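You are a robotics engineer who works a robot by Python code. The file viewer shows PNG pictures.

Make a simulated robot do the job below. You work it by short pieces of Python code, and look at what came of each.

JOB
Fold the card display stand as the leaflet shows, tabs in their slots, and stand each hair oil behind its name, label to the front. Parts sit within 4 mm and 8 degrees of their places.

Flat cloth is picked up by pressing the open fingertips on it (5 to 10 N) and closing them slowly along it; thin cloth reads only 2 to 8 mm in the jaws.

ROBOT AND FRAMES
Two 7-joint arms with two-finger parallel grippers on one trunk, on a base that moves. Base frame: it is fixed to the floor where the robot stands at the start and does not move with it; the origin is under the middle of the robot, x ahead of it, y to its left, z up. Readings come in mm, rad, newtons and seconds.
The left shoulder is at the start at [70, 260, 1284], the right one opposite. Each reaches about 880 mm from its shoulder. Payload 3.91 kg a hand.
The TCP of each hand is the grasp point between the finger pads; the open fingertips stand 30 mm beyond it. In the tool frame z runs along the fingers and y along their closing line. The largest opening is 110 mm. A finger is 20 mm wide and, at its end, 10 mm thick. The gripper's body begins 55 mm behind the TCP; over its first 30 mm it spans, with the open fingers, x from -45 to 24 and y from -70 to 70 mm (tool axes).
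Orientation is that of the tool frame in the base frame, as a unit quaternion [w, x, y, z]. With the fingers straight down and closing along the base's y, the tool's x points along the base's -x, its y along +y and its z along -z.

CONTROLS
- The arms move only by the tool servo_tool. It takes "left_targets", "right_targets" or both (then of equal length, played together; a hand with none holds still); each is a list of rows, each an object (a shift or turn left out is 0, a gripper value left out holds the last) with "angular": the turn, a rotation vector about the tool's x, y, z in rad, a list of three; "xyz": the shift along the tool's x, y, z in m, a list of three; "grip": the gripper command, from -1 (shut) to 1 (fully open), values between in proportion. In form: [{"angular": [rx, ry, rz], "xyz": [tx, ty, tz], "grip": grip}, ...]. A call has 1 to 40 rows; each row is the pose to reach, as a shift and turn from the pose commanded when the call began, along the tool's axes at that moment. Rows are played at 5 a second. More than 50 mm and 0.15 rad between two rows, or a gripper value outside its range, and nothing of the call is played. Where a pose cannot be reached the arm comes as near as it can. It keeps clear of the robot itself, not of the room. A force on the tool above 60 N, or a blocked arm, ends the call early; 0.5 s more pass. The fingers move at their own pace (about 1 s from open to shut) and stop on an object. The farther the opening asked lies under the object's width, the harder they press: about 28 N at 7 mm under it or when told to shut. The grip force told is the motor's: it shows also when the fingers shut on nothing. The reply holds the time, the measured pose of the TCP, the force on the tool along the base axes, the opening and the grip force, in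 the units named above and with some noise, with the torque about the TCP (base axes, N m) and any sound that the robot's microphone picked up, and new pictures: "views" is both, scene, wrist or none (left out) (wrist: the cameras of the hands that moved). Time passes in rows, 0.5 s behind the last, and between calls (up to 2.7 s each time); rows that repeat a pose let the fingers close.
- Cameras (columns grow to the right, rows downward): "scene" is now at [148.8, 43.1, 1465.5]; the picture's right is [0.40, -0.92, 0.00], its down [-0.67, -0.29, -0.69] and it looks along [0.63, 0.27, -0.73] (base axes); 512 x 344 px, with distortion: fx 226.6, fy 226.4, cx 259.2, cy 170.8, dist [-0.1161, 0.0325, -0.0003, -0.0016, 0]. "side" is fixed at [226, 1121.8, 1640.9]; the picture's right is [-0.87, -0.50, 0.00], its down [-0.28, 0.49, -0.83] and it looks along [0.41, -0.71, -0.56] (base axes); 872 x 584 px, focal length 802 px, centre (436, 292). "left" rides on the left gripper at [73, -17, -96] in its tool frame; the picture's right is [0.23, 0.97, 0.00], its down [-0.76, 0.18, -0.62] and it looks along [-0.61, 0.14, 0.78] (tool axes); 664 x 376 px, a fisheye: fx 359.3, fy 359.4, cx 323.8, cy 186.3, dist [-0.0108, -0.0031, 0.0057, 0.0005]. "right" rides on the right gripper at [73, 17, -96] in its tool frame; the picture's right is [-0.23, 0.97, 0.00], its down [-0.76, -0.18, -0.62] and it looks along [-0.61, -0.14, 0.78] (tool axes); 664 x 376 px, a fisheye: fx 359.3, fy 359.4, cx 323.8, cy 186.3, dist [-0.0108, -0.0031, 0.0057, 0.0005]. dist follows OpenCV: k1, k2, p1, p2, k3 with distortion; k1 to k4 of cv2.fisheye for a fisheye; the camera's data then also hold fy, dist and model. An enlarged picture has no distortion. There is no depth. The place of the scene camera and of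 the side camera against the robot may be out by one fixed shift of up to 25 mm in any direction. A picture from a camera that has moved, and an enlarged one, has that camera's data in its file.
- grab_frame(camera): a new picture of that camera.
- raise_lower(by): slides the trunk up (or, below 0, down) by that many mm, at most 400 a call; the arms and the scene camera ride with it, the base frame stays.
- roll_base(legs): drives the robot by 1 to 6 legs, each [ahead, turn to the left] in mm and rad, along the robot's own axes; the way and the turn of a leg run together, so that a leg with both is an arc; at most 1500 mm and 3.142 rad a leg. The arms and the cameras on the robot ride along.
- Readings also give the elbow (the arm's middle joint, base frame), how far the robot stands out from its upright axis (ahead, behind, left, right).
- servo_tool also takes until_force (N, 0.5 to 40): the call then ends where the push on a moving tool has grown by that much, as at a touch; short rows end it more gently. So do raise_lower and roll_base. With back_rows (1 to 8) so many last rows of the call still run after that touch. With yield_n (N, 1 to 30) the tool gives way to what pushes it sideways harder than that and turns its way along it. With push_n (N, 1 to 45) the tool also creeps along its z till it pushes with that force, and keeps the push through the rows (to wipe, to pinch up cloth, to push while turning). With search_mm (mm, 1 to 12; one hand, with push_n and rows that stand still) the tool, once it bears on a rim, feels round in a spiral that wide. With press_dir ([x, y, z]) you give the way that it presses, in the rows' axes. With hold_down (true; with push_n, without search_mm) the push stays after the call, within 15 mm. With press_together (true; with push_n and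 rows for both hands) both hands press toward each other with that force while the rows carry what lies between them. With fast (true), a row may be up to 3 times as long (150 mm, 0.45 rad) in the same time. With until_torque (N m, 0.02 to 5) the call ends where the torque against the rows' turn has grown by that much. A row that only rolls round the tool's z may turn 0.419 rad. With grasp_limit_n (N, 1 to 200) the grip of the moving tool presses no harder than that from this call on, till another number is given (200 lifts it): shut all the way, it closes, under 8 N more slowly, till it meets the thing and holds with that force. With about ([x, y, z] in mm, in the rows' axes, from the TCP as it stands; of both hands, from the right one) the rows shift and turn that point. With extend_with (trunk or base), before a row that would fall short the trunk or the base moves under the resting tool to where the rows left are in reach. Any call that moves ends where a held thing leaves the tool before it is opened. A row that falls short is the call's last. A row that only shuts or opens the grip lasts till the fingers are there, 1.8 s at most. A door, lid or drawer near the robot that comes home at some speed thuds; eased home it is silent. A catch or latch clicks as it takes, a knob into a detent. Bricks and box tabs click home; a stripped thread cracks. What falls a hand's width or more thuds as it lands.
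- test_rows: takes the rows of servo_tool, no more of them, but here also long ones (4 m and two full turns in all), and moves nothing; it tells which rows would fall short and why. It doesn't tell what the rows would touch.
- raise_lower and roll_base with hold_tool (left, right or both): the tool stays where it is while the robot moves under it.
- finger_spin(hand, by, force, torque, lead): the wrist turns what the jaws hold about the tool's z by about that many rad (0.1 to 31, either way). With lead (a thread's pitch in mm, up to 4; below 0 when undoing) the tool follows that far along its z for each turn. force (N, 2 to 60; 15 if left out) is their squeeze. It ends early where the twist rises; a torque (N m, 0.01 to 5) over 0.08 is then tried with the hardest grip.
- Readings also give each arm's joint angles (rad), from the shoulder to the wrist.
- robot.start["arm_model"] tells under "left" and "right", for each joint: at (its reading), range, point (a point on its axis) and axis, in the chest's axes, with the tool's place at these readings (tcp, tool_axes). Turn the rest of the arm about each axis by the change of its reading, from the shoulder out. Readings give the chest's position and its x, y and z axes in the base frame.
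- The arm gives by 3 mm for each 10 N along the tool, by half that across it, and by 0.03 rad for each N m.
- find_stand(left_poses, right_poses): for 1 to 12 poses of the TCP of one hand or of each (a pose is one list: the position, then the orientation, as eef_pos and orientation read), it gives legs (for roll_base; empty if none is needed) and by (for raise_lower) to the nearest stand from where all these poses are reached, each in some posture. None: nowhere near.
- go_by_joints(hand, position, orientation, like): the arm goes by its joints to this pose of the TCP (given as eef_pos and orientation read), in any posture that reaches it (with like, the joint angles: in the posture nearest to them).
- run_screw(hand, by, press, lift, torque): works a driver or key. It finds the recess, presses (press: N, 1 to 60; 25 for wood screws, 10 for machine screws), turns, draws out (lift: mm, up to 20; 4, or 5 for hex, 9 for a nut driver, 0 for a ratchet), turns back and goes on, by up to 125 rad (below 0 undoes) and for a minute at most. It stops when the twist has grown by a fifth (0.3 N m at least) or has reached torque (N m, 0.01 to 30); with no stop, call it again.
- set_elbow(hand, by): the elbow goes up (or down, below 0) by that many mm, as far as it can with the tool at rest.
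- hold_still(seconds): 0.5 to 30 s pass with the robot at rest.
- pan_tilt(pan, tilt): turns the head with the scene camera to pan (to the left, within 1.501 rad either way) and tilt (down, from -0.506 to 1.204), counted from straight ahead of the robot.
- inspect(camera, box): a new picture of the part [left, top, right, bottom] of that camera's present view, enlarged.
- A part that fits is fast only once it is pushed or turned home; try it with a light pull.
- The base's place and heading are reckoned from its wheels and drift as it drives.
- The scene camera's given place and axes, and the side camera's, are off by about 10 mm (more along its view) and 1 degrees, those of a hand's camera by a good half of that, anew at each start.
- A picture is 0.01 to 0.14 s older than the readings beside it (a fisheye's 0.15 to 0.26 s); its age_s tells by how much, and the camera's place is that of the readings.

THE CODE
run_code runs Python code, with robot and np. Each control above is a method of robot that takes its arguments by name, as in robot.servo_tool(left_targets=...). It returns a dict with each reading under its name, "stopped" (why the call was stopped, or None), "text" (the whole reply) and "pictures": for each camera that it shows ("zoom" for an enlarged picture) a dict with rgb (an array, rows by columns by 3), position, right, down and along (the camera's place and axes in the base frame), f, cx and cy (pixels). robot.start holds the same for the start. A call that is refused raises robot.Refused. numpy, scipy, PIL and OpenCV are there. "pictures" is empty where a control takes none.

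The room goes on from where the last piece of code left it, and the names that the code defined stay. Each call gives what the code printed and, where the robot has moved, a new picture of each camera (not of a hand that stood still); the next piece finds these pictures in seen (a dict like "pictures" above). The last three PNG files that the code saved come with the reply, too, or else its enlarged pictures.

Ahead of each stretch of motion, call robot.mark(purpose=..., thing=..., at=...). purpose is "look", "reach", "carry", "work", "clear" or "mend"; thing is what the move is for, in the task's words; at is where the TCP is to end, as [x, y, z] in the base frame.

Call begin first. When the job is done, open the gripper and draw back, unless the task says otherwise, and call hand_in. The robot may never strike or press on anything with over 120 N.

Request:
begin()

```text
The code runs in /workdir/runs/start0.
clock: 0.0
left_eef_pos: [397.6, 493.1, 1156.4]
left_orientation: [-0.001, 0.0, 1.0, 0.0]
left_force: [0.1, -0.1, -0.1]
left_wrist_torque: [0.02, 0.04, -0.02]
left_width: 110.0
left_finger_force: 0.1
left_joint angles: [-0.353, 2.161, 0.305, 2.039, -1.21, 0.436, 2.316]
left_elbow: [172.8, 569.4, 1480.2]
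right_eef_pos: [315.1, 29.5, 1213.7]
right_orientation: [0.0, 0.001, 1.0, 0.0]
right_force: [0.1, 0.1, -0.6]
right_wrist_torque: [-0.01, 0.0, -0.02]
right_width: 110.0
right_finger_force: 0.1
right_joint angles: [2.239, -0.045, -1.513, 2.077, -1.222, 0.583, -2.464]
right_elbow: [366.1, -212.6, 1521.3]
trunk travel left (down, up): [-794.0, 146.0]
robot x, y, heading: [0.3, 5.2, -0.003]
stands out: [452.0, 284.0, 654.0, 323.0]
chest position: [0.5, 0.1, 1283.3]
chest axes: [[1.0, 0.0, -0.0001], [0.0, 1.0, -0.0002], [0.0001, 0.0002, 1.0]]
head pan, tilt: [0.408, 0.815]
at 0 s; pictures: scene, right, left, side
```

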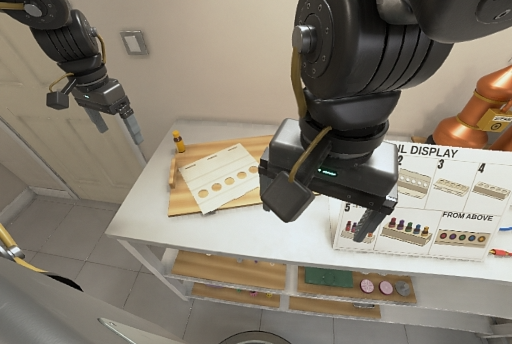

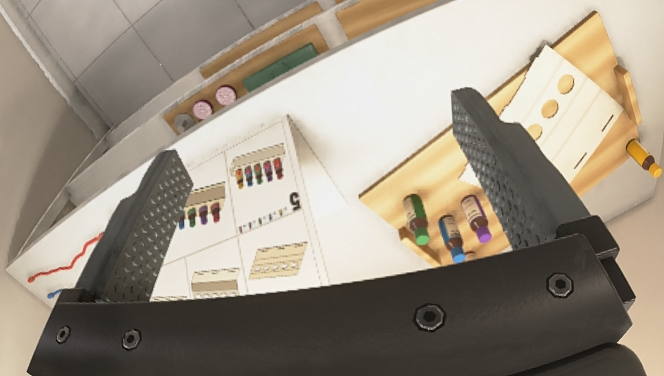

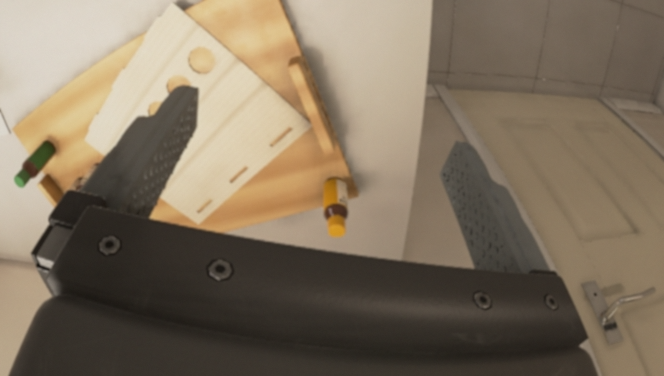

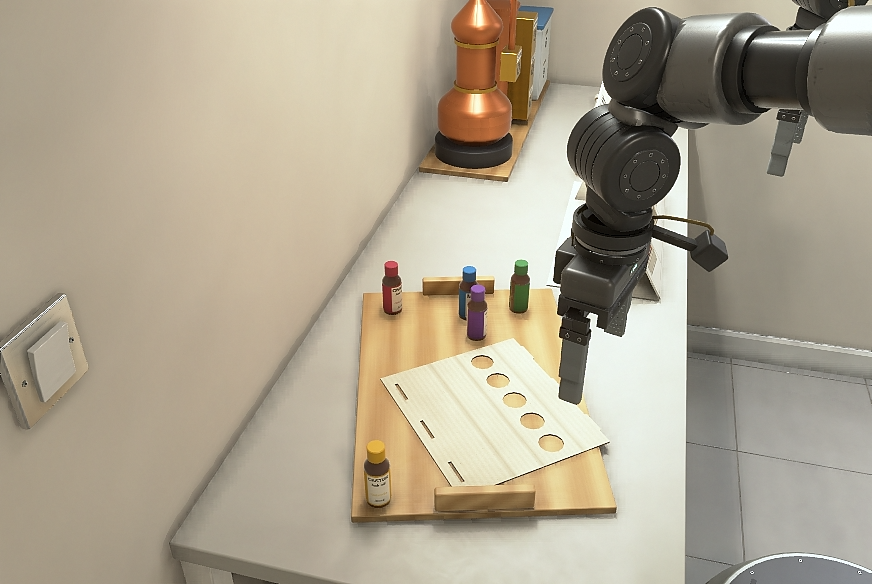

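```python
from PIL import Image
import cv2
print(robot.start.keys())
print(robot.start['arm_model'])
for k,v in robot.start['pictures'].items():
    print(k,{a:b for a,b in v.items() if a!='rgb'})
r=robot.inspect(camera='scene',box=[320,135,512,270])
Image.fromarray(r['pictures']['zoom']['rgb']).save('a.png')
print({a:b for a,b in r['pictures']['zoom'].items() if a!='rgb'}, r['pictures']['zoom']['rgb'].shape)
r=robot.inspect(camera='side',box=[340,320,630,520])
Image.fromarray(r['pictures']['zoom']['rgb']).save('b.png')
r=robot.inspect(camera='right',box=[150,110,340,310])
Image.fromarray(r['pictures']['zoom']['rgb']).save('c.png')
```

```text
dict_keys(['stopped', 'text', 'clock', 'left_eef_pos', 'left_orientation', 'left_force', 'left_wrist_torque', 'left_width', 'left_finger_force', 'left_joint angles', 'left_elbow', 'right_eef_pos', 'right_orientation', 'right_force', 'right_wrist_torque', 'right_width', 'right_finger_force', 'right_joint angles', 'right_elbow', 'trunk travel left (down, up)', 'robot x, y, heading', 'stands out', 'chest position', 'chest axes', 'head pan, tilt', 'pictures', 'arm_model'])
{'left': {'at': [-0.35221, 2.16019, 0.30473, 2.03907, -1.20951, 0.43616, 2.31605], 'range': [[-1.15192, 2.96706], [-0.40143, 2.56563], [-2.56563, 2.56563], [0.03491, 2.51327], [-1.46608, 1.46608], [-2.00713, 2.00713], [-3.00197, 3.00197]], 'point': [[69.8, 187.5, 0.1], [69.8, 259.8, 0.1], [91.6, 354.2, 59.4], [172.8, 569.2, 194.7], [375.0, 468.2, 133.5], [397.2, 492.3, 63.2], [397.3, 492.4, 8.2]], 'axis': [[0.0, -1.0, -0.0002], [0.9386, 0.0001, -0.3449], [-0.1917, -0.8311, -0.522], [0.0082, 0.5305, -0.8476], [-0.6141, -0.6663, -0.423], [-0.7354, 0.6777, 0.0], [-0.0003, -0.0004, 1.0]], 'slides': [False, False, False, False, False, False, False], 'tcp': [397.3, 492.4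, -126.8], 'tool_axes': [[-1.0, -0.0006, -0.0003], [-0.0006, 1.0, 0.0004], [0.0003, 0.0004, -1.0]]}, 'right': {'at': [2.23961, -0.04468, -1.5139, 2.07677, -1.22191, 0.58242, -2.46458], 'range': [[-1.15192, 2.96706], [-0.40143, 2.56563], [-2.56563, 2.56563], [0.03491, 2.51327], [-1.46608, 1.46608], [-2.00713, 2.00713], [-3.00197, 3.00197]], 'point': [[69.8, -188.1, 0.0], [69.8, -260.5, 0.0], [158.8, -255.4, 70.4], [364.2, -212.7, 235.0], [282.0, 1.0, 185.9], [315.2, 27.7, 121.1], [315.2, 27.7, 66.1]], 'axis': [[0.0, -1.0, -0.0002], [0.6202, 0.0002, -0.7845], [0.7837, 0.0446, 0.6196], [-0.6172, -0.0571, 0.7848], [0.6514, 0.5224, 0.5503], [-0.6257, 0.78, 0.0003], [0.0001, 0.0005, -1.0]], 'slides': [False, False, False, False, False, False, False], 'tcp': [315.3, 27.8, -68.9], 'tool_axes': [[-1.0, 0.0009, -0.0001], [0.0009, 1.0, 0.0005], [0.0001, 0.0005, -1.0]]}}
scene {'position': array([ 148.8,   43.1, 1465.5]), 'right': array([ 3.976e-01, -9.176e-01,  2.000e-04]), 'down': array([-0.6675, -0.2894, -0.6861]), 'along': array([ 0.6296,  0.2727, -0.7275]), 'f': 226.6, 'cx': 259.2, 'cy': 170.8, 'fy': 226.4, 'dist': array([-0.1161,  0.0325, -0.0003, -0.0016,  0.    ]), 'model': 'radial', 'age_s': 0.05}
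right {'position': array([ 244.3,   45.4, 1311.7]), 'right': array([ 2.282e-01,  9.736e-01, -1.000e-04]), 'down': array([ 0.7612, -0.1784,  0.6236]), 'along': array([ 0.6071, -0.1424, -0.7818]), 'f': 359.3, 'cx': 323.8, 'cy': 186.3, 'fy': 359.4, 'dist': array([-0.0108, -0.0031,  0.0057,  0.0005]), 'model': 'fisheye', 'age_s': 0.191}
left {'position': array([ 325.5,  476.2, 1250.7]), 'right': array([-2.270e-01,  9.739e-01, -3.000e-04]), 'down': array([0.7614, 0.1777, 0.6235]), 'along': array([ 0.6073,  0.1414, -0.7818]), 'f': 359.3, 'cx': 323.8, 'cy': 186.3, 'fy': 359.4, 'dist': array([-0.0108, -0.0031,  0.0057,  0.0005]), 'model': 'fisheye', 'age_s': 0.228}
side {'position': array([ 226. , 1121.8, 1640.9]), 'right': array([-0.8658, -0.5005,  0.    ]), 'down': array([-0.2823,  0.4884, -0.8257]), 'along': array([ 0.4132, -0.7149, -0.5641]), 'f': 802.3, 'cx': 436.0, 'cy': 292.0, 'age_s': 0.096}
{'position': array([ 148.8,   43.1, 1465.5]), 'right': array([ 3.976e-01, -9.176e-01,  2.000e-04]), 'down': array([-0.6675, -0.2894, -0.6861]), 'along': array([ 0.6296,  0.2727, -0.7275]), 'f': 517.2, 'cx': -138.7, 'cy': 91.2, 'age_s': 0.05} (346, 512, 3)
at 0 s; pictures: a.png, b.png, c.png
```

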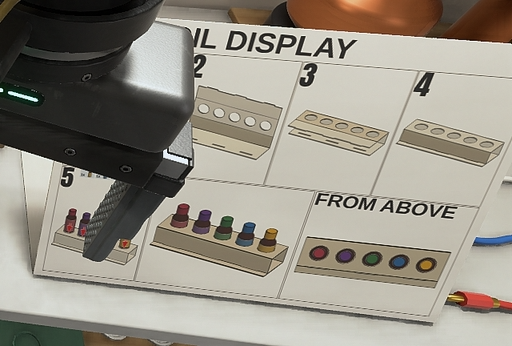

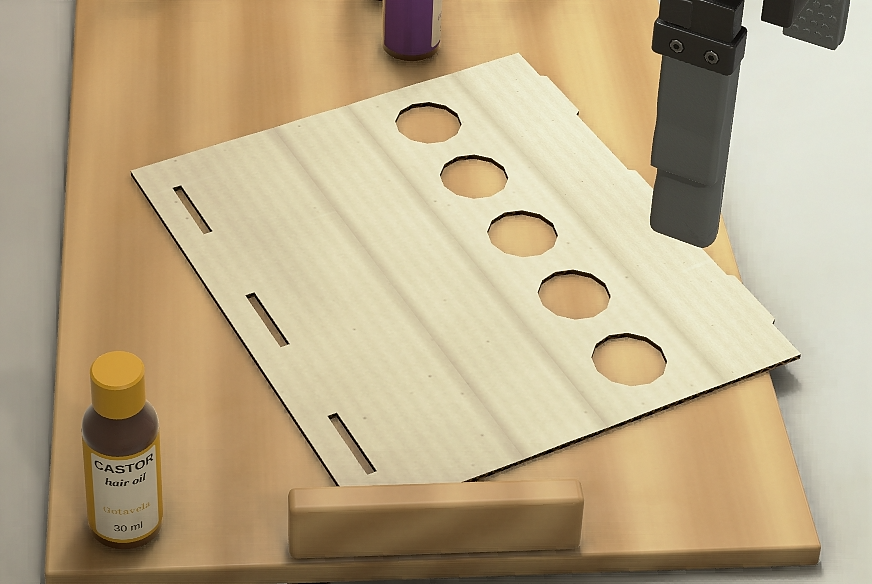

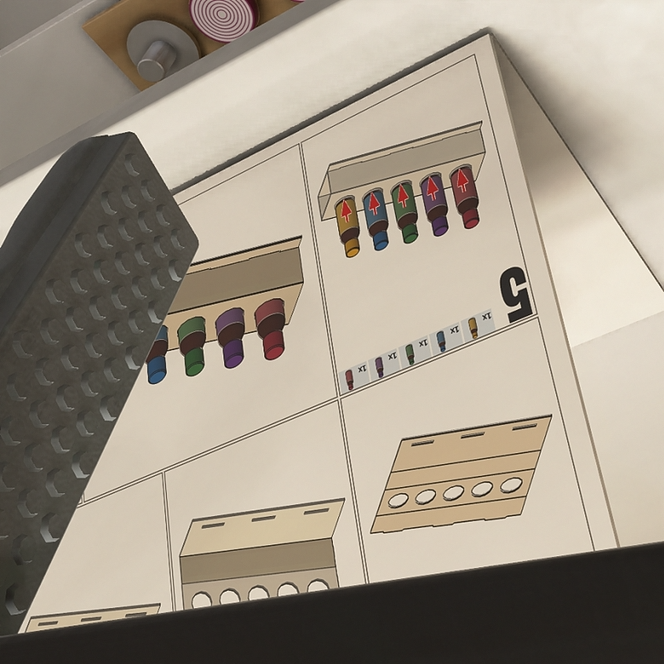

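```python
def zoom(cam,box,name=None,rot=0):
    r=robot.inspect(camera=cam,box=box)
    p=r['pictures']['zoom']
    if name:
        im=Image.fromarray(p['rgb'])
        if rot: im=im.rotate(rot,expand=True)
        im.save(name)
    return p
a=zoom('scene',[390,150,450,205]); b=zoom('scene',[430,155,475,205]); c=zoom('scene',[467,160,512,205])
print(a['rgb'].shape,b['rgb'].shape,c['rgb'].shape)
def hcat(ims,name):
    h=max(i.shape[0] for i in ims)
    out=np.concatenate([np.pad(i,((0,h-i.shape[0]),(0,0),(0,0))) for i in ims],1)
    Image.fromarray(out).save(name)
hcat([a['rgb'],b['rgb'],c['rgb']],'a.png')
a=zoom('scene',[375,210,440,252]); b=zoom('scene',[432,210,495,252])
hcat([a['rgb'],b['rgb']],'b.png')
a=zoom('right',[225,135,305,235]); b=zoom('right',[240,225,315,295])
hcat([a['rgb'][::-1,::-1],b['rgb'][::-1,::-1]],'c.png')
```

```text
(346, 512, 3) (346, 512, 3) (346, 512, 3)
at 0 s; pictures: a.png, b.png, c.png
```

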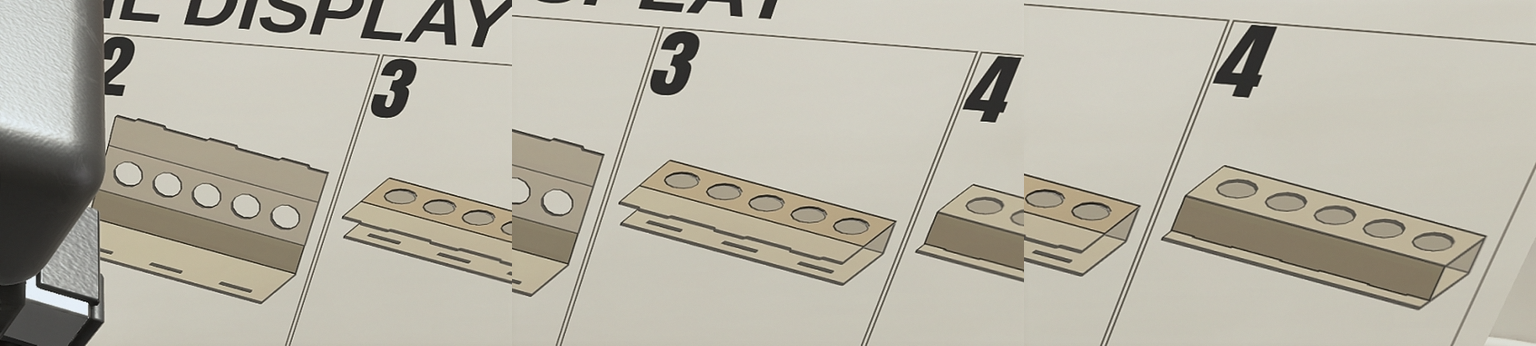

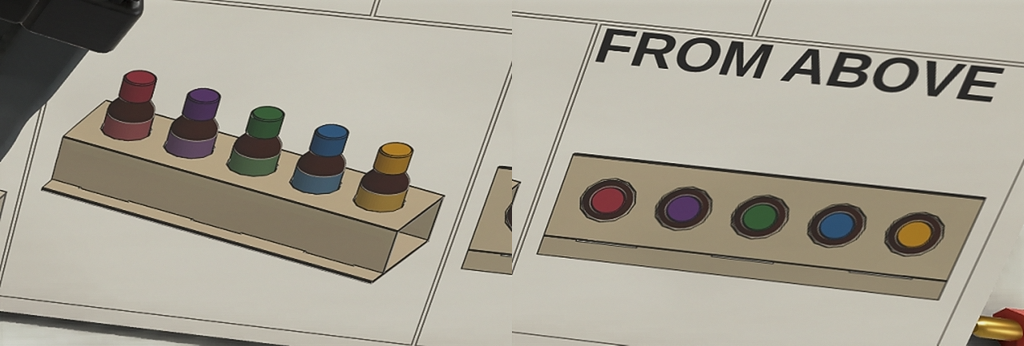

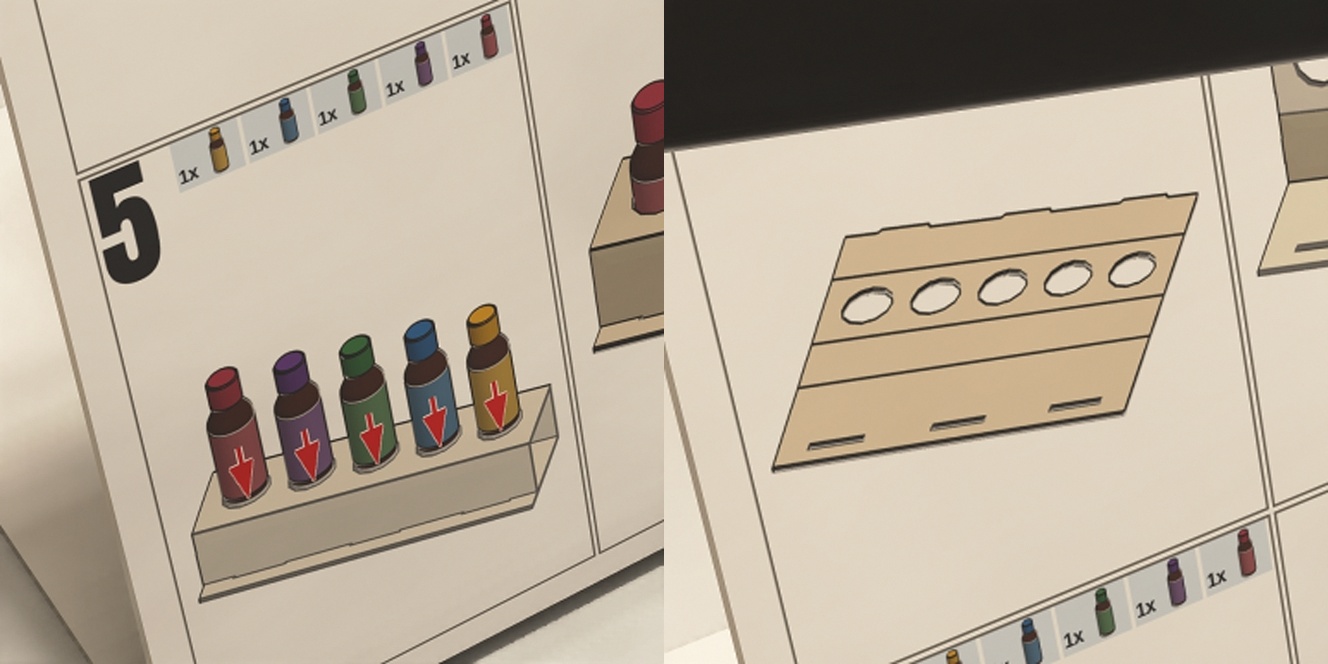

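```python
def ray(p,u,v):
    m=p.get('model')
    fx=p['f'];fy=p.get('fy',fx)
    if m=='fisheye':
        K=np.array([[fx,0,p['cx']],[0,fy,p['cy']],[0,0,1.]])
        x,y=cv2.fisheye.undistortPoints(np.array([[[u,v]]],float),K,np.array(p['dist'],float))[0,0]
    elif m=='radial':
        K=np.array([[fx,0,p['cx']],[0,fy,p['cy']],[0,0,1.]])
        x,y=cv2.undistortPoints(np.array([[[u,v]]],float),K,np.array(p['dist'],float))[0,0]
    else:
        x=(u-p['cx'])/fx;y=(v-p['cy'])/fy
    d=np.array(p['along'])+x*np.array(p['right'])+y*np.array(p['down'])
    return np.array(p['position'],float),d/np.linalg.norm(d)
def onz(p,u,v,z):
    o,d=ray(p,u,v);return o+d*(z-o[2])/d[2]
def proj(p,X):
    X=np.atleast_2d(np.array(X,float))-p['position']
    c=np.stack([X@p['right'],X@p['down'],X@p['along']],1)
    fx=p['f'];fy=p.get('fy',fx);m=p.get('model')
    K=np.array([[fx,0,p['cx']],[0,fy,p['cy']],[0,0,1.]])
    if m=='fisheye':
        return cv2.fisheye.projectPoints(c[None],np.zeros(3),np.zeros(3),K,np.array(p['dist'],float))[0][0]
    if m=='radial':
        return cv2.projectPoints(c,np.zeros(3),np.zeros(3),K,np.array(p['dist'],float))[0][:,0]
    return np.stack([p['cx']+fx*c[:,0]/c[:,2],p['cy']+fy*c[:,1]/c[:,2]],1)
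def tri(obs):
    A=np.zeros((3,3));b=np.zeros(3);R=[]
    for p,u,v in obs:
        o,d=ray(p,u,v);M=np.eye(3)-np.outer(d,d);A+=M;b+=M@o;R.append((o,M))
    X=np.linalg.solve(A,b)
    return X,[round(float(np.linalg.norm(M@(X-o))),1) for o,M in R]
np.set_printoptions(precision=2,suppress=True)
L0=zoom('left',[70,0,330,240],'a.png')
R0=zoom('right',[450,20,664,200],'b.png')
S0=zoom('scene',[160,125,280,225],'c.png')
D0=zoom('side',[340,320,630,520])
for p in (L0,R0,S0,D0): print({a:b for a,b in p.items() if a!='rgb'},p['rgb'].shape)
```

```text
{'position': array([ 325.5,  476.2, 1250.7]), 'right': array([-0.23,  0.97, -0.  ]), 'down': array([0.76, 0.18, 0.62]), 'along': array([ 0.61,  0.14, -0.78]), 'f': 664.1, 'cx': 651.1, 'cy': 509.9, 'age_s': 0.228} (664, 664, 3)
{'position': array([ 244.3,   45.4, 1311.7]), 'right': array([ 0.23,  0.97, -0.  ]), 'down': array([ 0.76, -0.18,  0.62]), 'along': array([ 0.61, -0.14, -0.78]), 'f': 535.0, 'cx': -196.7, 'cy': 526.9, 'age_s': 0.191} (664, 664, 3)
{'position': array([ 148.8,   43.1, 1465.5]), 'right': array([ 0.4 , -0.92,  0.  ]), 'down': array([-0.67, -0.29, -0.69]), 'along': array([ 0.63,  0.27, -0.73]), 'f': 761.5, 'cx': 391.7, 'cy': 158.0, 'age_s': 0.05} (346, 512, 3)
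{'position': array([ 226. , 1121.8, 1640.9]), 'right': array([-0.87, -0.5 ,  0.  ]), 'down': array([-0.28,  0.49, -0.83]), 'along': array([ 0.41, -0.71, -0.56]), 'f': 2342.6, 'cx': 292.9, 'cy': -81.8, 'age_s': 0.096} (584, 872, 3)
at 0 s; pictures: a.png, b.png, c.png
```

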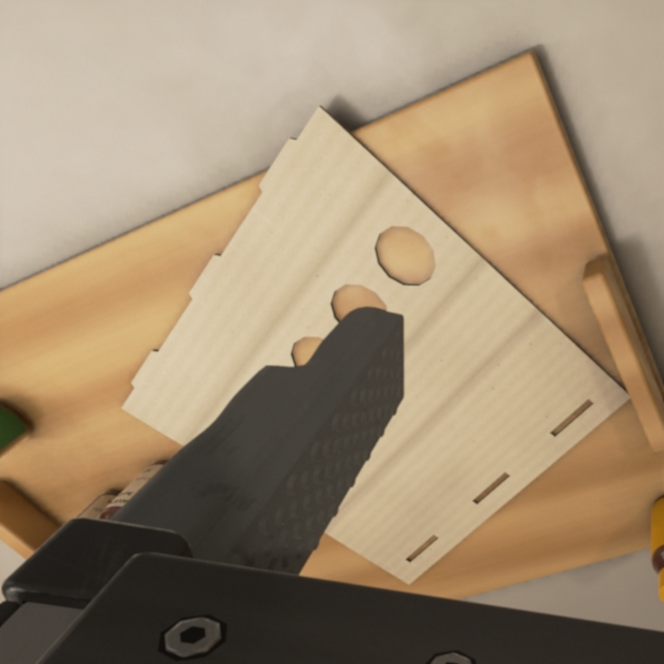

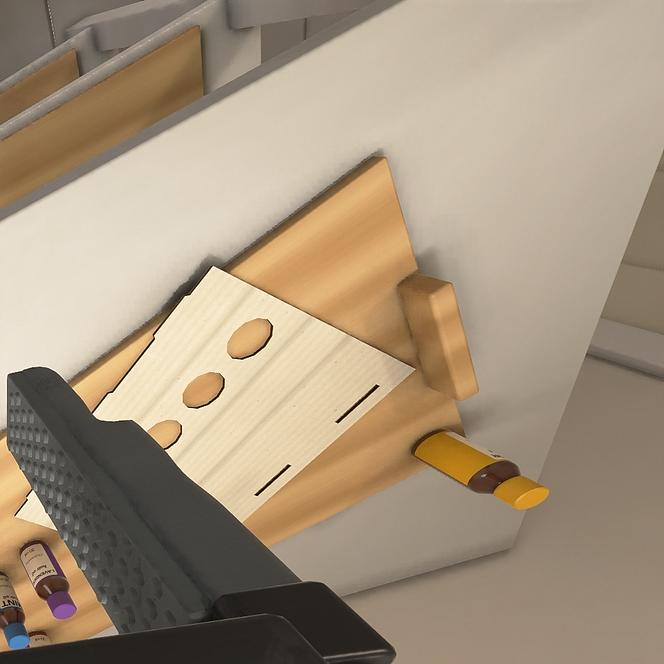

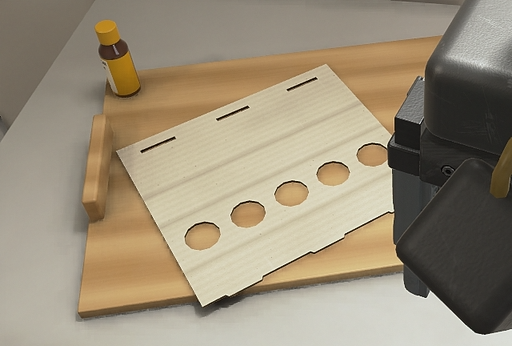

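```python
pts={
'A tabL':[(L0,320.5,106),(R0,213.5,266.5),(S0,203,306),(D0,800,355)],
'B slotL':[(L0,629,397),(R0,415,369.5),(S0,115.5,151)],
'C slotR':[(L0,410,584),(S0,326.5,64.5),(D0,131,172)],
'D tabR':[(L0,122,407),(R0,15,516),(D0,517,53)],
'hole1':[(L0,405,255.5),(R0,250,338.5),(S0,202,236),(D0,629,359.5)],
'hole2':[(R0,203.5,389),(S0,248,214),(D0,574,294.5)],
'trayNL':[(L0,531,53),(R0,382,157),(S0,79,312),(D0,819,547)],
'ycap':[(R0,532,497),(S0,105,26),(D0,118,369)],
}
for k,o in pts.items():
    print(k,*tri(o))
    hs=[x for x in o if x[0] is L0 or x[0] is R0]
    if len(hs)==2: print('    hands',*tri(hs))
```

```text
A tabL [413.11 334.48 874.92] [6.2, 9.4, 14.1, 4.7]
    hands [411.19 327.37 868.7 ] [1.0, 1.0]
B slotL [530.14 510.03 889.16] [6.3, 11.6, 15.2]
    hands [534.44 509.57 873.  ] [2.1, 2.1]
C slotR [743.43 383.4  881.27] [14.1, 14.9, 6.6]
D tabR [625.98 183.83 862.02] [3.5, 3.3, 1.6]
    hands [623.79 183.63 864.85] [3.0, 3.0]
hole1 [478.35 376.25 875.58] [8.2, 9.3, 15.3, 4.9]
    hands [476.2  368.58 870.02] [1.5, 1.5]
hole2 [521.49 352.81 873.32] [11.5, 13.9, 4.4]
trayNL [367.34 433.31 870.62] [6.9, 9.3, 14.2, 4.5]
    hands [365.07 426.2  864.97] [0.1, 0.1]
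ycap [626.73 574.71 963.68] [11.7, 13.4, 3.6]
at 0 s; pictures: none, as the robot has not moved
```

```python
for nm,p,pl in (('L',L0,[(320.5,106),(629,397),(410,584),(122,407)]),('D',D0,[(800,355),(131,172),(517,53)]),('S',S0,[(203,306),(115.5,151),(326.5,64.5)])):
    print(nm,[onz(p,*q,869) for q in pl])
a=zoom('side',[480,330,580,397],'a.png')
b=zoom('side',[520,400,620,467],'b.png')
c=zoom('side',[375,360,475,427],'c.png')
Za,Zb,Zc=a,b,c
```

```text
L [array([410.08, 327.74, 869.  ]), array([534.2 , 510.07, 869.  ]), array([740.73, 373.1 , 869.  ]), array([616.8 , 188.43, 869.  ])]
D [array([412.13, 334.73, 869.  ]), array([748.57, 380.8 , 869.  ]), array([622.46, 194.59, 869.  ])]
S [array([426.88, 350.63, 869.  ]), array([555.3 , 546.07, 869.  ]), array([777.05, 401.77, 869.  ])]
at 0 s; pictures: a.png, b.png, c.png
```

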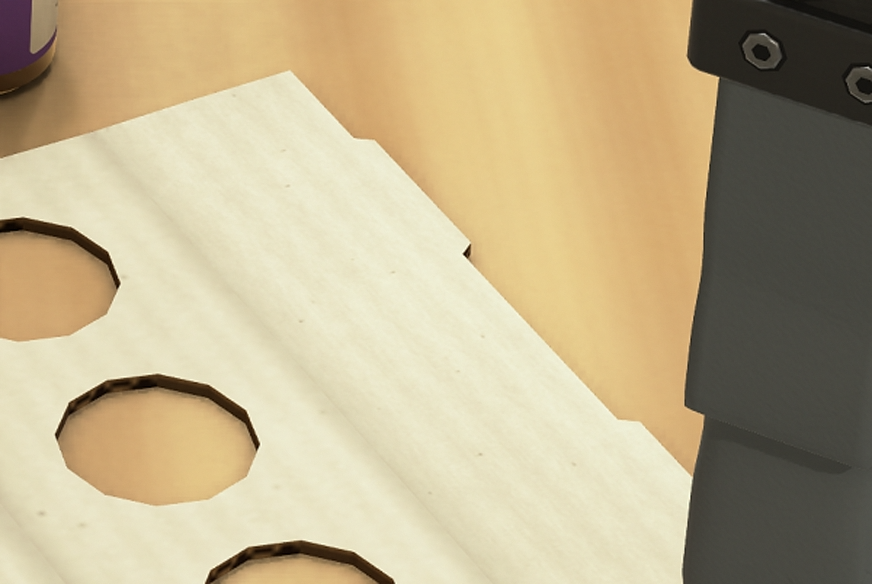

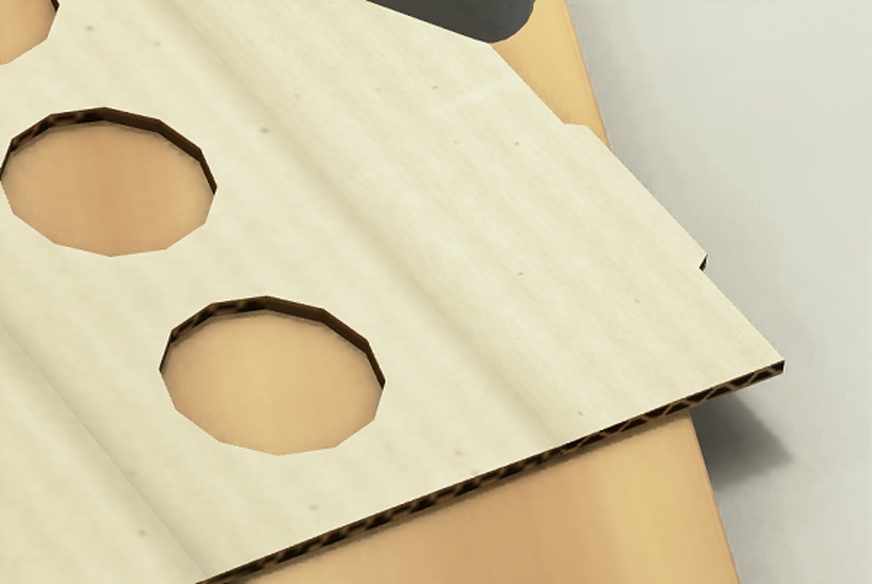

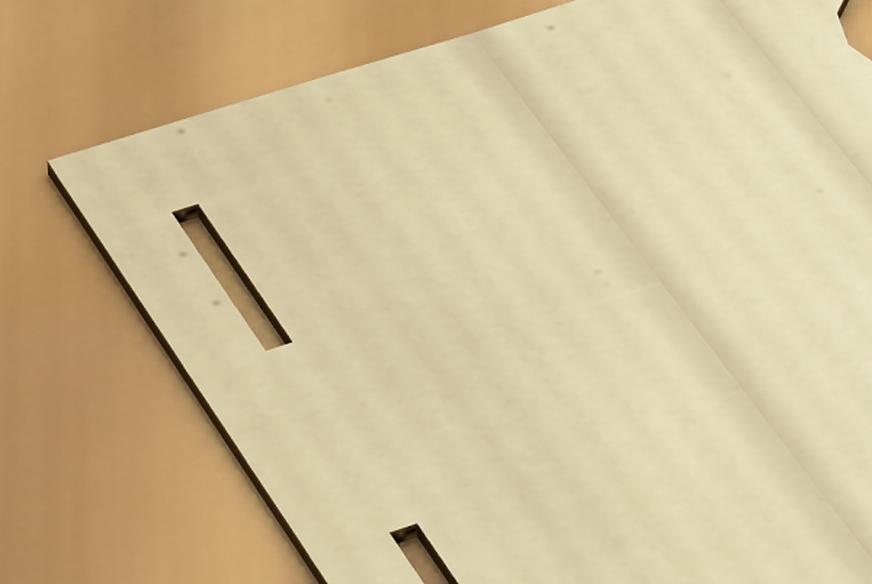

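```python
def rectify(p,O,ex,ey,xr,yr,s=4):
    xs=np.arange(xr[0],xr[1],1/s);ys=np.arange(yr[0],yr[1],1/s)
    X,Y=np.meshgrid(xs,ys)
    P=O+X.reshape(-1,1)*ex+Y.reshape(-1,1)*ey
    uv=proj(p,P).astype(np.float32)
    return cv2.remap(p['rgb'],uv[:,0].reshape(X.shape),uv[:,1].reshape(X.shape),cv2.INTER_CUBIC)
def grid(im,xr,yr,s,step=10):
    im=im.copy()
    for x in range(int(np.ceil(xr[0]/step))*step,xr[1],step):
        u=int((x-xr[0])*s);cv2.line(im,(u,0),(u,10),(255,0,0),1)
        if x%(2*step)==0: cv2.putText(im,str(x),(u-10,22),0,0.4,(255,0,0),1)
    for y in range(int(np.ceil(yr[0]/step))*step,yr[1],step):
        v=int((y-yr[0])*s);cv2.line(im,(0,v),(10,v),(255,0,0),1)
        if y%(2*step)==0: cv2.putText(im,str(y),(12,v+4),0,0.4,(255,0,0),1)
    return im
A=onz(D0,800,355,869);C=onz(D0,131,172,869);D=onz(D0,517,53,869)
ex=(A-D)/np.linalg.norm(A-D);ey=(C-D)/np.linalg.norm(C-D)
print(np.linalg.norm(A-D),np.linalg.norm(C-D),ex,ey,ex@ey)
im=rectify(D0,D,ex,ey,(-20,275),(-20,240))
g=im.astype(float);g=np.clip((g-150)*2.5,0,255).astype(np.uint8)
Image.fromarray(grid(g,(-20,275),(-20,240),4)).save('a.png')
prof=im[:,int(25*4):int(265*4)].astype(float).mean(2)
prof=np.median(prof,1)
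import scipy.signal as ss
pk,_=ss.find_peaks(-prof,prominence=3);print(pk/4-20)
```

```text
252.7396465978103 224.89850014749246 [-0.83  0.55  0.  ] [0.56 0.83 0.  ] -0.007561864055576308
[ -4.25  -1.25   3.75  11.25  19.    27.25  40.25  49.5   61.5  103.
 113.25 121.5  129.   136.5  145.5  157.75 165.5  173.25 180.5  188.25
 196.25 204.25 207.25 208.   219.75 225.75 227.5 ]
at 0 s; pictures: a.png
```

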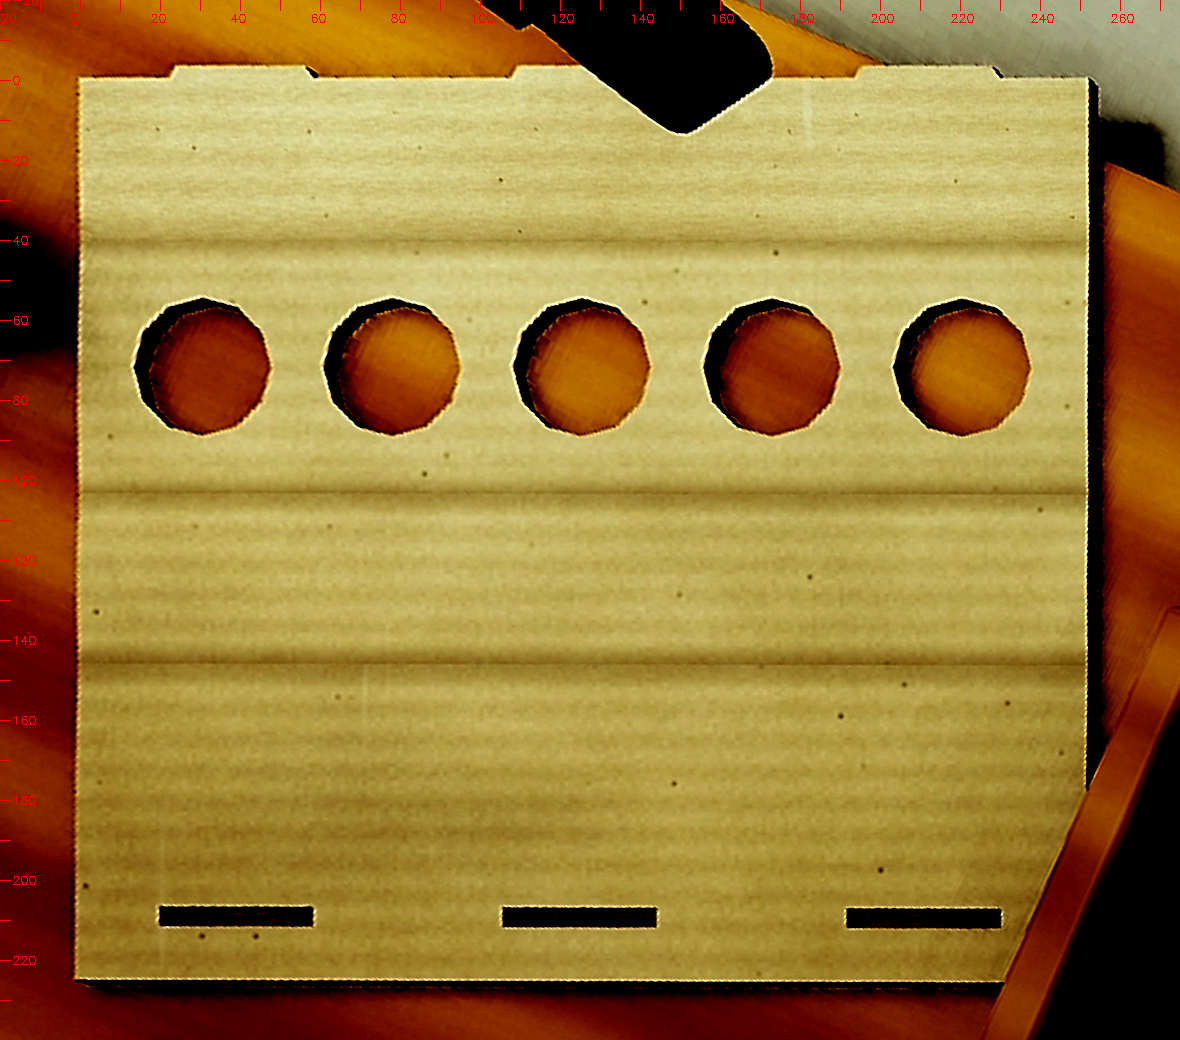

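```python
D1=zoom('side',[370,245,550,365],'a.png')
D2=zoom('side',[480,180,780,420],'b.png')
R1=zoom('right',[385,170,505,280],'c.png')
```

```text
at 0 s; pictures: a.png, b.png, c.png
```

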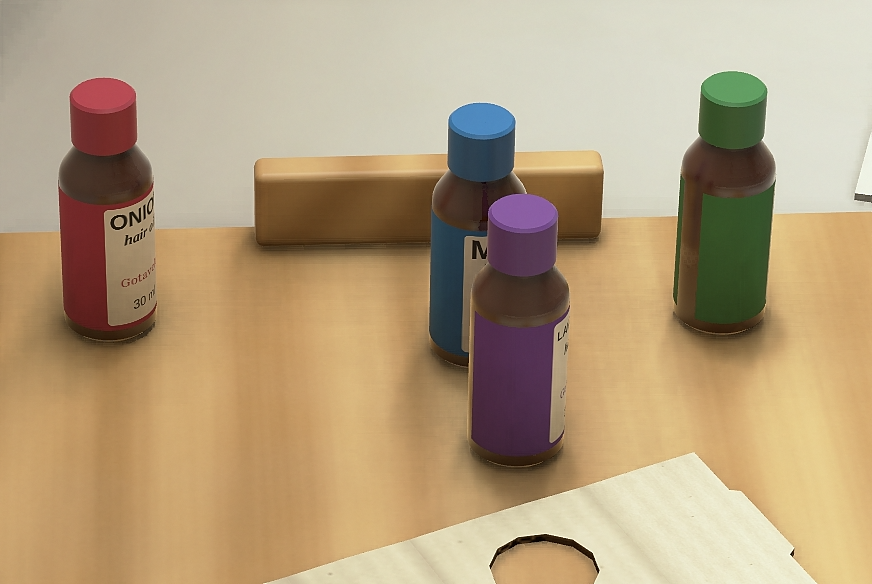

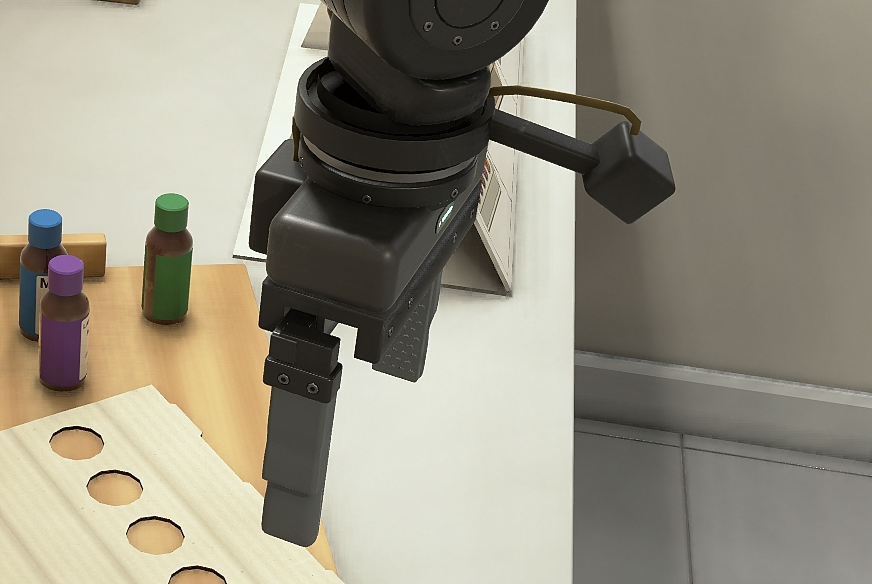

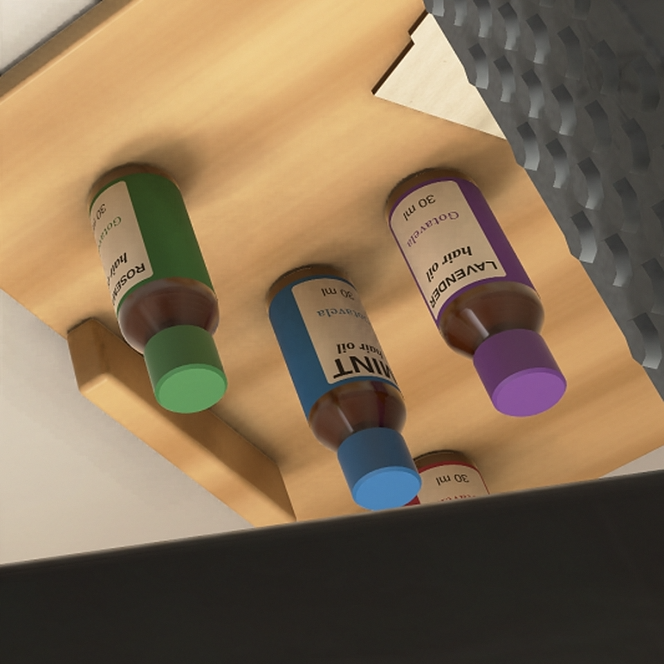

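```python
S1=zoom('scene',[30,50,180,160],'a.png')
L1=zoom('left',[270,40,400,250],'b.png')
D3=zoom('side',[520,300,680,410],'c.png')
```

```text
at 0 s; pictures: a.png, b.png, c.png
```

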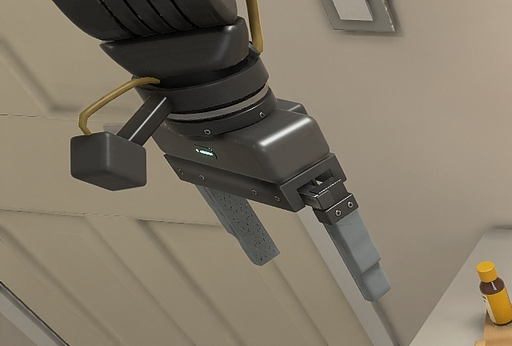

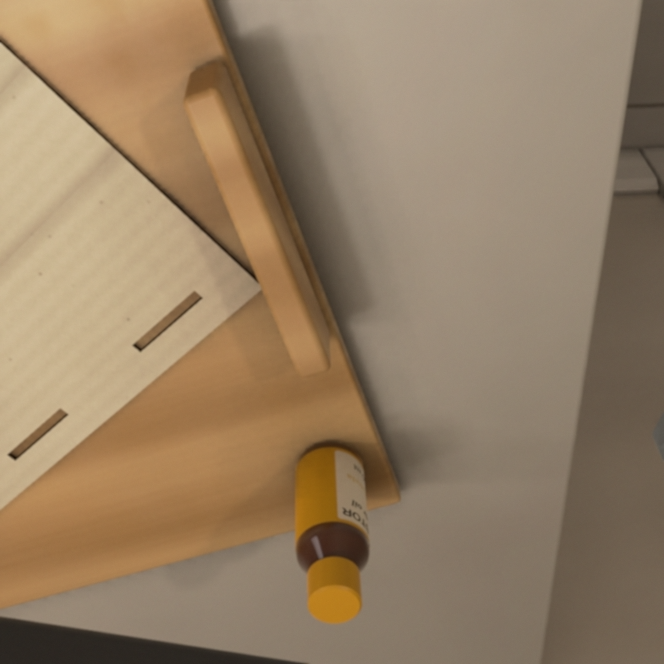

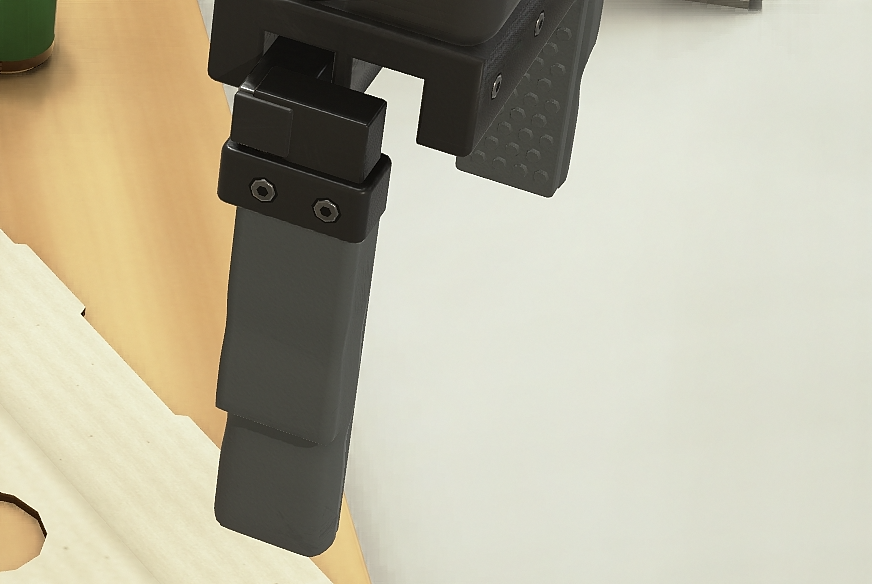

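```python
from scipy.spatial.transform import Rotation as Rot, Slerp
from scipy.optimize import least_squares
for p in (L0,L1): p['cam']='left'
for p in (R0,R1): p['cam']='right'
for p in (S0,S1): p['cam']='scene'
for p in (D0,D1,D2,D3,Za,Zb,Zc): p['cam']='side'
def adj(p,c):
    q=dict(p);M=np.stack([p['right'],p['down'],p['along']],1)
    U,_,Vt=np.linalg.svd(M);M=U@Vt
    q['position']=np.array(p['position'])+M@c[:3]
    M2=M@Rot.from_rotvec(c[3:]).as_matrix()
    q['right'],q['down'],q['along']=M2.T
    return q
pts={
'A':[(L0,320.5,106),(R0,213.5,266.5),(S0,203,306),(Zb,784,360)],
'B':[(L0,629,397),(R0,415,369.5),(S0,115.5,151)],
'C':[(L0,410,584),(S0,326.5,64.5),(Zc,48,160)],
'D':[(L0,122,407),(R1,374,94),(Za,290,71)],
'hole1':[(L0,405,255.5),(R0,250,338.5),(S0,202,236),(D0,629,359.5)],
'hole2':[(R0,203.5,389),(S0,248,214),(D0,574,294.5)],
'trayNL':[(L0,531,53),(R0,382,157),(S0,79,312),(D0,819,547)],
'ycap':[(R0,532,497),(S0,105,26),(D0,118,369),(L1,334,603)],
'gcap':[(R1,192,389),(D1,734,87)],
'bcap':[(R1,387,489),(D1,482,119)],
'pcap':[(R1,530,393),(D1,523,211)],
'tipL+':[(D3,277,535),(S1,264,256)],
'tipL-':[(D3,510,177),(S1,378,293)],
}
known={'tipL+':np.array([397.6,493.1+59,1126.4]),'tipL-':np.array([397.6,493.1-59,1126.4])}
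cams=['left','right','scene','side']
sig={'left':(3.5,.006),'right':(3.5,.006),'scene':(15,.012),'side':(15,.012)}
names=list(pts)
x0=np.concatenate([np.zeros(24)]+[tri(pts[k])[0] for k in names])
def res(x):
    r=[]
    for i,c in enumerate(cams):
        r+=list(x[6*i:6*i+3]/sig[c][0])+list(x[6*i+3:6*i+6]/sig[c][1])
    P={k:x[24+3*j:27+3*j] for j,k in enumerate(names)}
    for k in names:
        for p,u,v in pts[k]:
            i=cams.index(p['cam']);q=adj(p,x[6*i:6*i+6])
            dist=np.linalg.norm(P[k]-q['position'])
            r+=list((proj(q,P[k])[0]-[u,v])/q['f']*dist/(0.7 if k not in known and k!='trayNL' else 1.5))
        if k in known: r+=list((P[k]-known[k])/1.5)
    zs=np.array([P[k][2] for k in ('A','B','C','D','hole1','hole2')]);r+=list((zs-zs.mean())/.3)
    zs=np.array([P[k][2] for k in ('ycap','gcap','bcap','pcap')]);r+=list((zs-zs.mean())/.3)
    r+=list((P['A']+P['C']-P['B']-P['D'])/.4)
    r.append((np.linalg.norm(P['A']-P['C'])-np.linalg.norm(P['B']-P['D']))/.4)
    return np.array(r)
s=least_squares(res,x0);print(s.cost)
CAL={c:s.x[6*i:6*i+6] for i,c in enumerate(cams)}
for c in cams: print(c,CAL[c][:3],np.degrees(CAL[c][3:]))
P={k:s.x[24+3*j:27+3*j] for j,k in enumerate(names)}
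for k in P: print(k,P[k])
print(np.linalg.norm(P['A']-P['D']),np.linalg.norm(P['A']-P['B']))
cov=np.linalg.inv(s.jac.T@s.jac);print(np.sqrt(np.diag(cov))[24:36])
sd=adj(robot.start['pictures']['side'],CAL['side'])
zc=P['A'][2]
print('table edge',onz(sd,686,580,zc-13),onz(sd,688,200,zc-13),'far corner',onz(sd,171,543,zc-13),onz(sd,420,170,zc-13))
sc=adj(robot.start['pictures']['scene'],CAL['scene'])
print('near left corner',onz(sc,105,232,zc-13))
d0=adj(D0,CAL['side']);l1=adj(L1,CAL['left']);r0=adj(R0,CAL['right']);s0=adj(S0,CAL['scene']);d1=adj(D1,CAL['side'])
print('handle',tri([(d0,581,484),(l1,200,93),(r0,440,288),(s0,90,205)]),tri([(d0,289,492),(l1,315,372),(r0,470,397),(s0,99,115)]))
print('red',onz(d1,103,94,P['gcap'][2]))
print('tray',[onz(sd,*q,zc-3) for q in ((352,517),(616,508),(363,293),(565,289))])
```

```text
14.624218510742118
left [-1.58  3.99 -5.24] [-0.09 -0.25  0.08]
right [ 0.05 -0.8   5.16] [0.05 0.13 0.08]
scene [ 8.34 19.38  8.98] [-0.31  0.43  0.53]
side [13.75  5.9  14.72] [ 0.62 -0.25 -0.  ]
A [411.59 323.09 872.29]
B [537.24 508.29 872.26]
C [745.94 367.06 872.25]
D [620.3  181.57 872.26]
hole1 [476.93 365.   872.34]
hole2 [516.08 338.48 872.25]
trayNL [366.33 422.46 867.13]
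ycap [621.67 557.19 958.75]
gcap [649.47 101.48 958.8 ]
bcap [711.69 160.15 958.8 ]
pcap [674.92 201.79 958.85]
tipL+ [ 397.16  553.47 1126.67]
tipL- [ 397.65  433.37 1126.08]
252.16945526503096 223.80510945994982
[1.64 1.68 2.59 2.09 1.87 2.61 3.34 2.16 2.62 2.77 2.4  2.61]
table edge [264.47 475.58 859.29] [ 519.8  -446.88  859.29] far corner [802.01 728.7  859.29] [1078.35 -293.16  859.29]
near left corner [244.52 568.6  859.29]
handle (array([454.91, 468.79, 898.08]), [1.9, 1.7, 0.9, 2.8]) (array([555.43, 533.57, 899.79]), [2.0, 1.1, 0.5, 1.5])
red [826.16 208.79 958.8 ]
tray [array([634.81, 596.78, 869.29]), array([365.82, 424.72, 869.29]), array([898.37, 191.05, 869.29]), array([605.95,   7.79, 869.29])]
at 0 s; pictures: none, as the robot has not moved
```

```python
U=(P['D']-P['A'])+(P['C']-P['B']);U[2]=0;U/=np.linalg.norm(U);Z=np.array([0,0,1.]);V=np.cross(Z,U)
O=P['B']-78.5*V
def cf(X): return np.array([(X-O)@U,(X-O)@V,X[2]-O[2]])
def wf(u,v,z): return O+u*U+v*V+z*Z
P['rcap']=onz(d1,103,94,P['gcap'][2])
print(O,U,V,np.degrees(np.arctan2(V[1],V[0])))
for k in P: print(k,cf(P[k]))
for nm,X in (('h1',[454.9,468.8,899]),('h2',[555.4,533.6,899]),('t1',[634.8,596.8,869]),('t2',[365.8,424.7,869]),('t3',[898.4,191,869]),('t4',[606,7.8,869]),('tab1',[244.5,568.6,859]),('tab2',[519.8,-446.9,859]),('tab3',[802,728.7,859]),('tab4',[1078,-293,859]),('robot',[0,5,0])):
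    print(nm,cf(np.array(X,float)))
d2=adj(D2,CAL['side'])
print('leaflet',cf(onz(d2,512,295,859)),cf(onz(d2,233,258,859)),onz(d2,512,295,859))
print('rhandle',cf(onz(d1,255,163,899)),cf(onz(d1,603,156,899)))
sdd=adj(robot.start['pictures']['side'],CAL['side'])
im=rectify(sdd,O-3*Z,U,-V,(-350,600),(-350,450),1)
Image.fromarray(grid(im,(-350,600),(-350,450),1,50)).save('a.png')
D4=zoom('side',[560,430,640,530],'b.png')
S2=zoom('scene',[165,195,225,225],'c.png')
```

```text
[493.21 443.3  872.26] [ 0.83 -0.56  0.  ] [ 0.56  0.83 -0.  ] 55.88695192384975
A [  -0.16 -145.31    0.03]
B [ 0.  78.5  0. ]
C [251.99  78.62  -0.01]
D [ 252.01 -145.42   -0.01]
hole1 [ 30.43 -73.96   0.08]
hole2 [ 77.72 -73.96  -0.01]
trayNL [-93.37 -88.41  -5.13]
ycap [ 42.48 166.34  86.48]
gcap [ 321.07 -195.37   86.54]
bcap [ 339.68 -111.9    86.54]
pcap [285.89 -98.05  86.59]
tipL+ [-141.32   37.35  254.41]
tipL- [-73.55 -61.82 253.82]
rcap [407.17  -7.43  86.54]
h1 [-46.02  -0.37  26.74]
h2 [  0.84 109.64  26.74]
t1 [ 31.14 206.49  -3.26]
t2 [-95.06 -86.86  -3.26]
t3 [476.96  18.35  -3.26]
t4 [ 337.62 -297.31   -3.26]
tab1 [-276.19  -35.74  -13.26]
tab2 [ 521.26 -722.11  -13.26]
tab3 [ 95.59 409.47 -13.26]
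tab4 [ 897.1  -281.64  -13.26]
robot [-162.54 -639.49 -872.26]
leaflet [ 247.5  -432.65  -13.26] [ 372.19 -283.04  -13.26] [455.49 -53.71 859.  ]
rhandle [432.3  -73.11  26.74] [ 383.63 -183.82   26.74]
at 0 s; pictures: a.png, b.png, c.png
```

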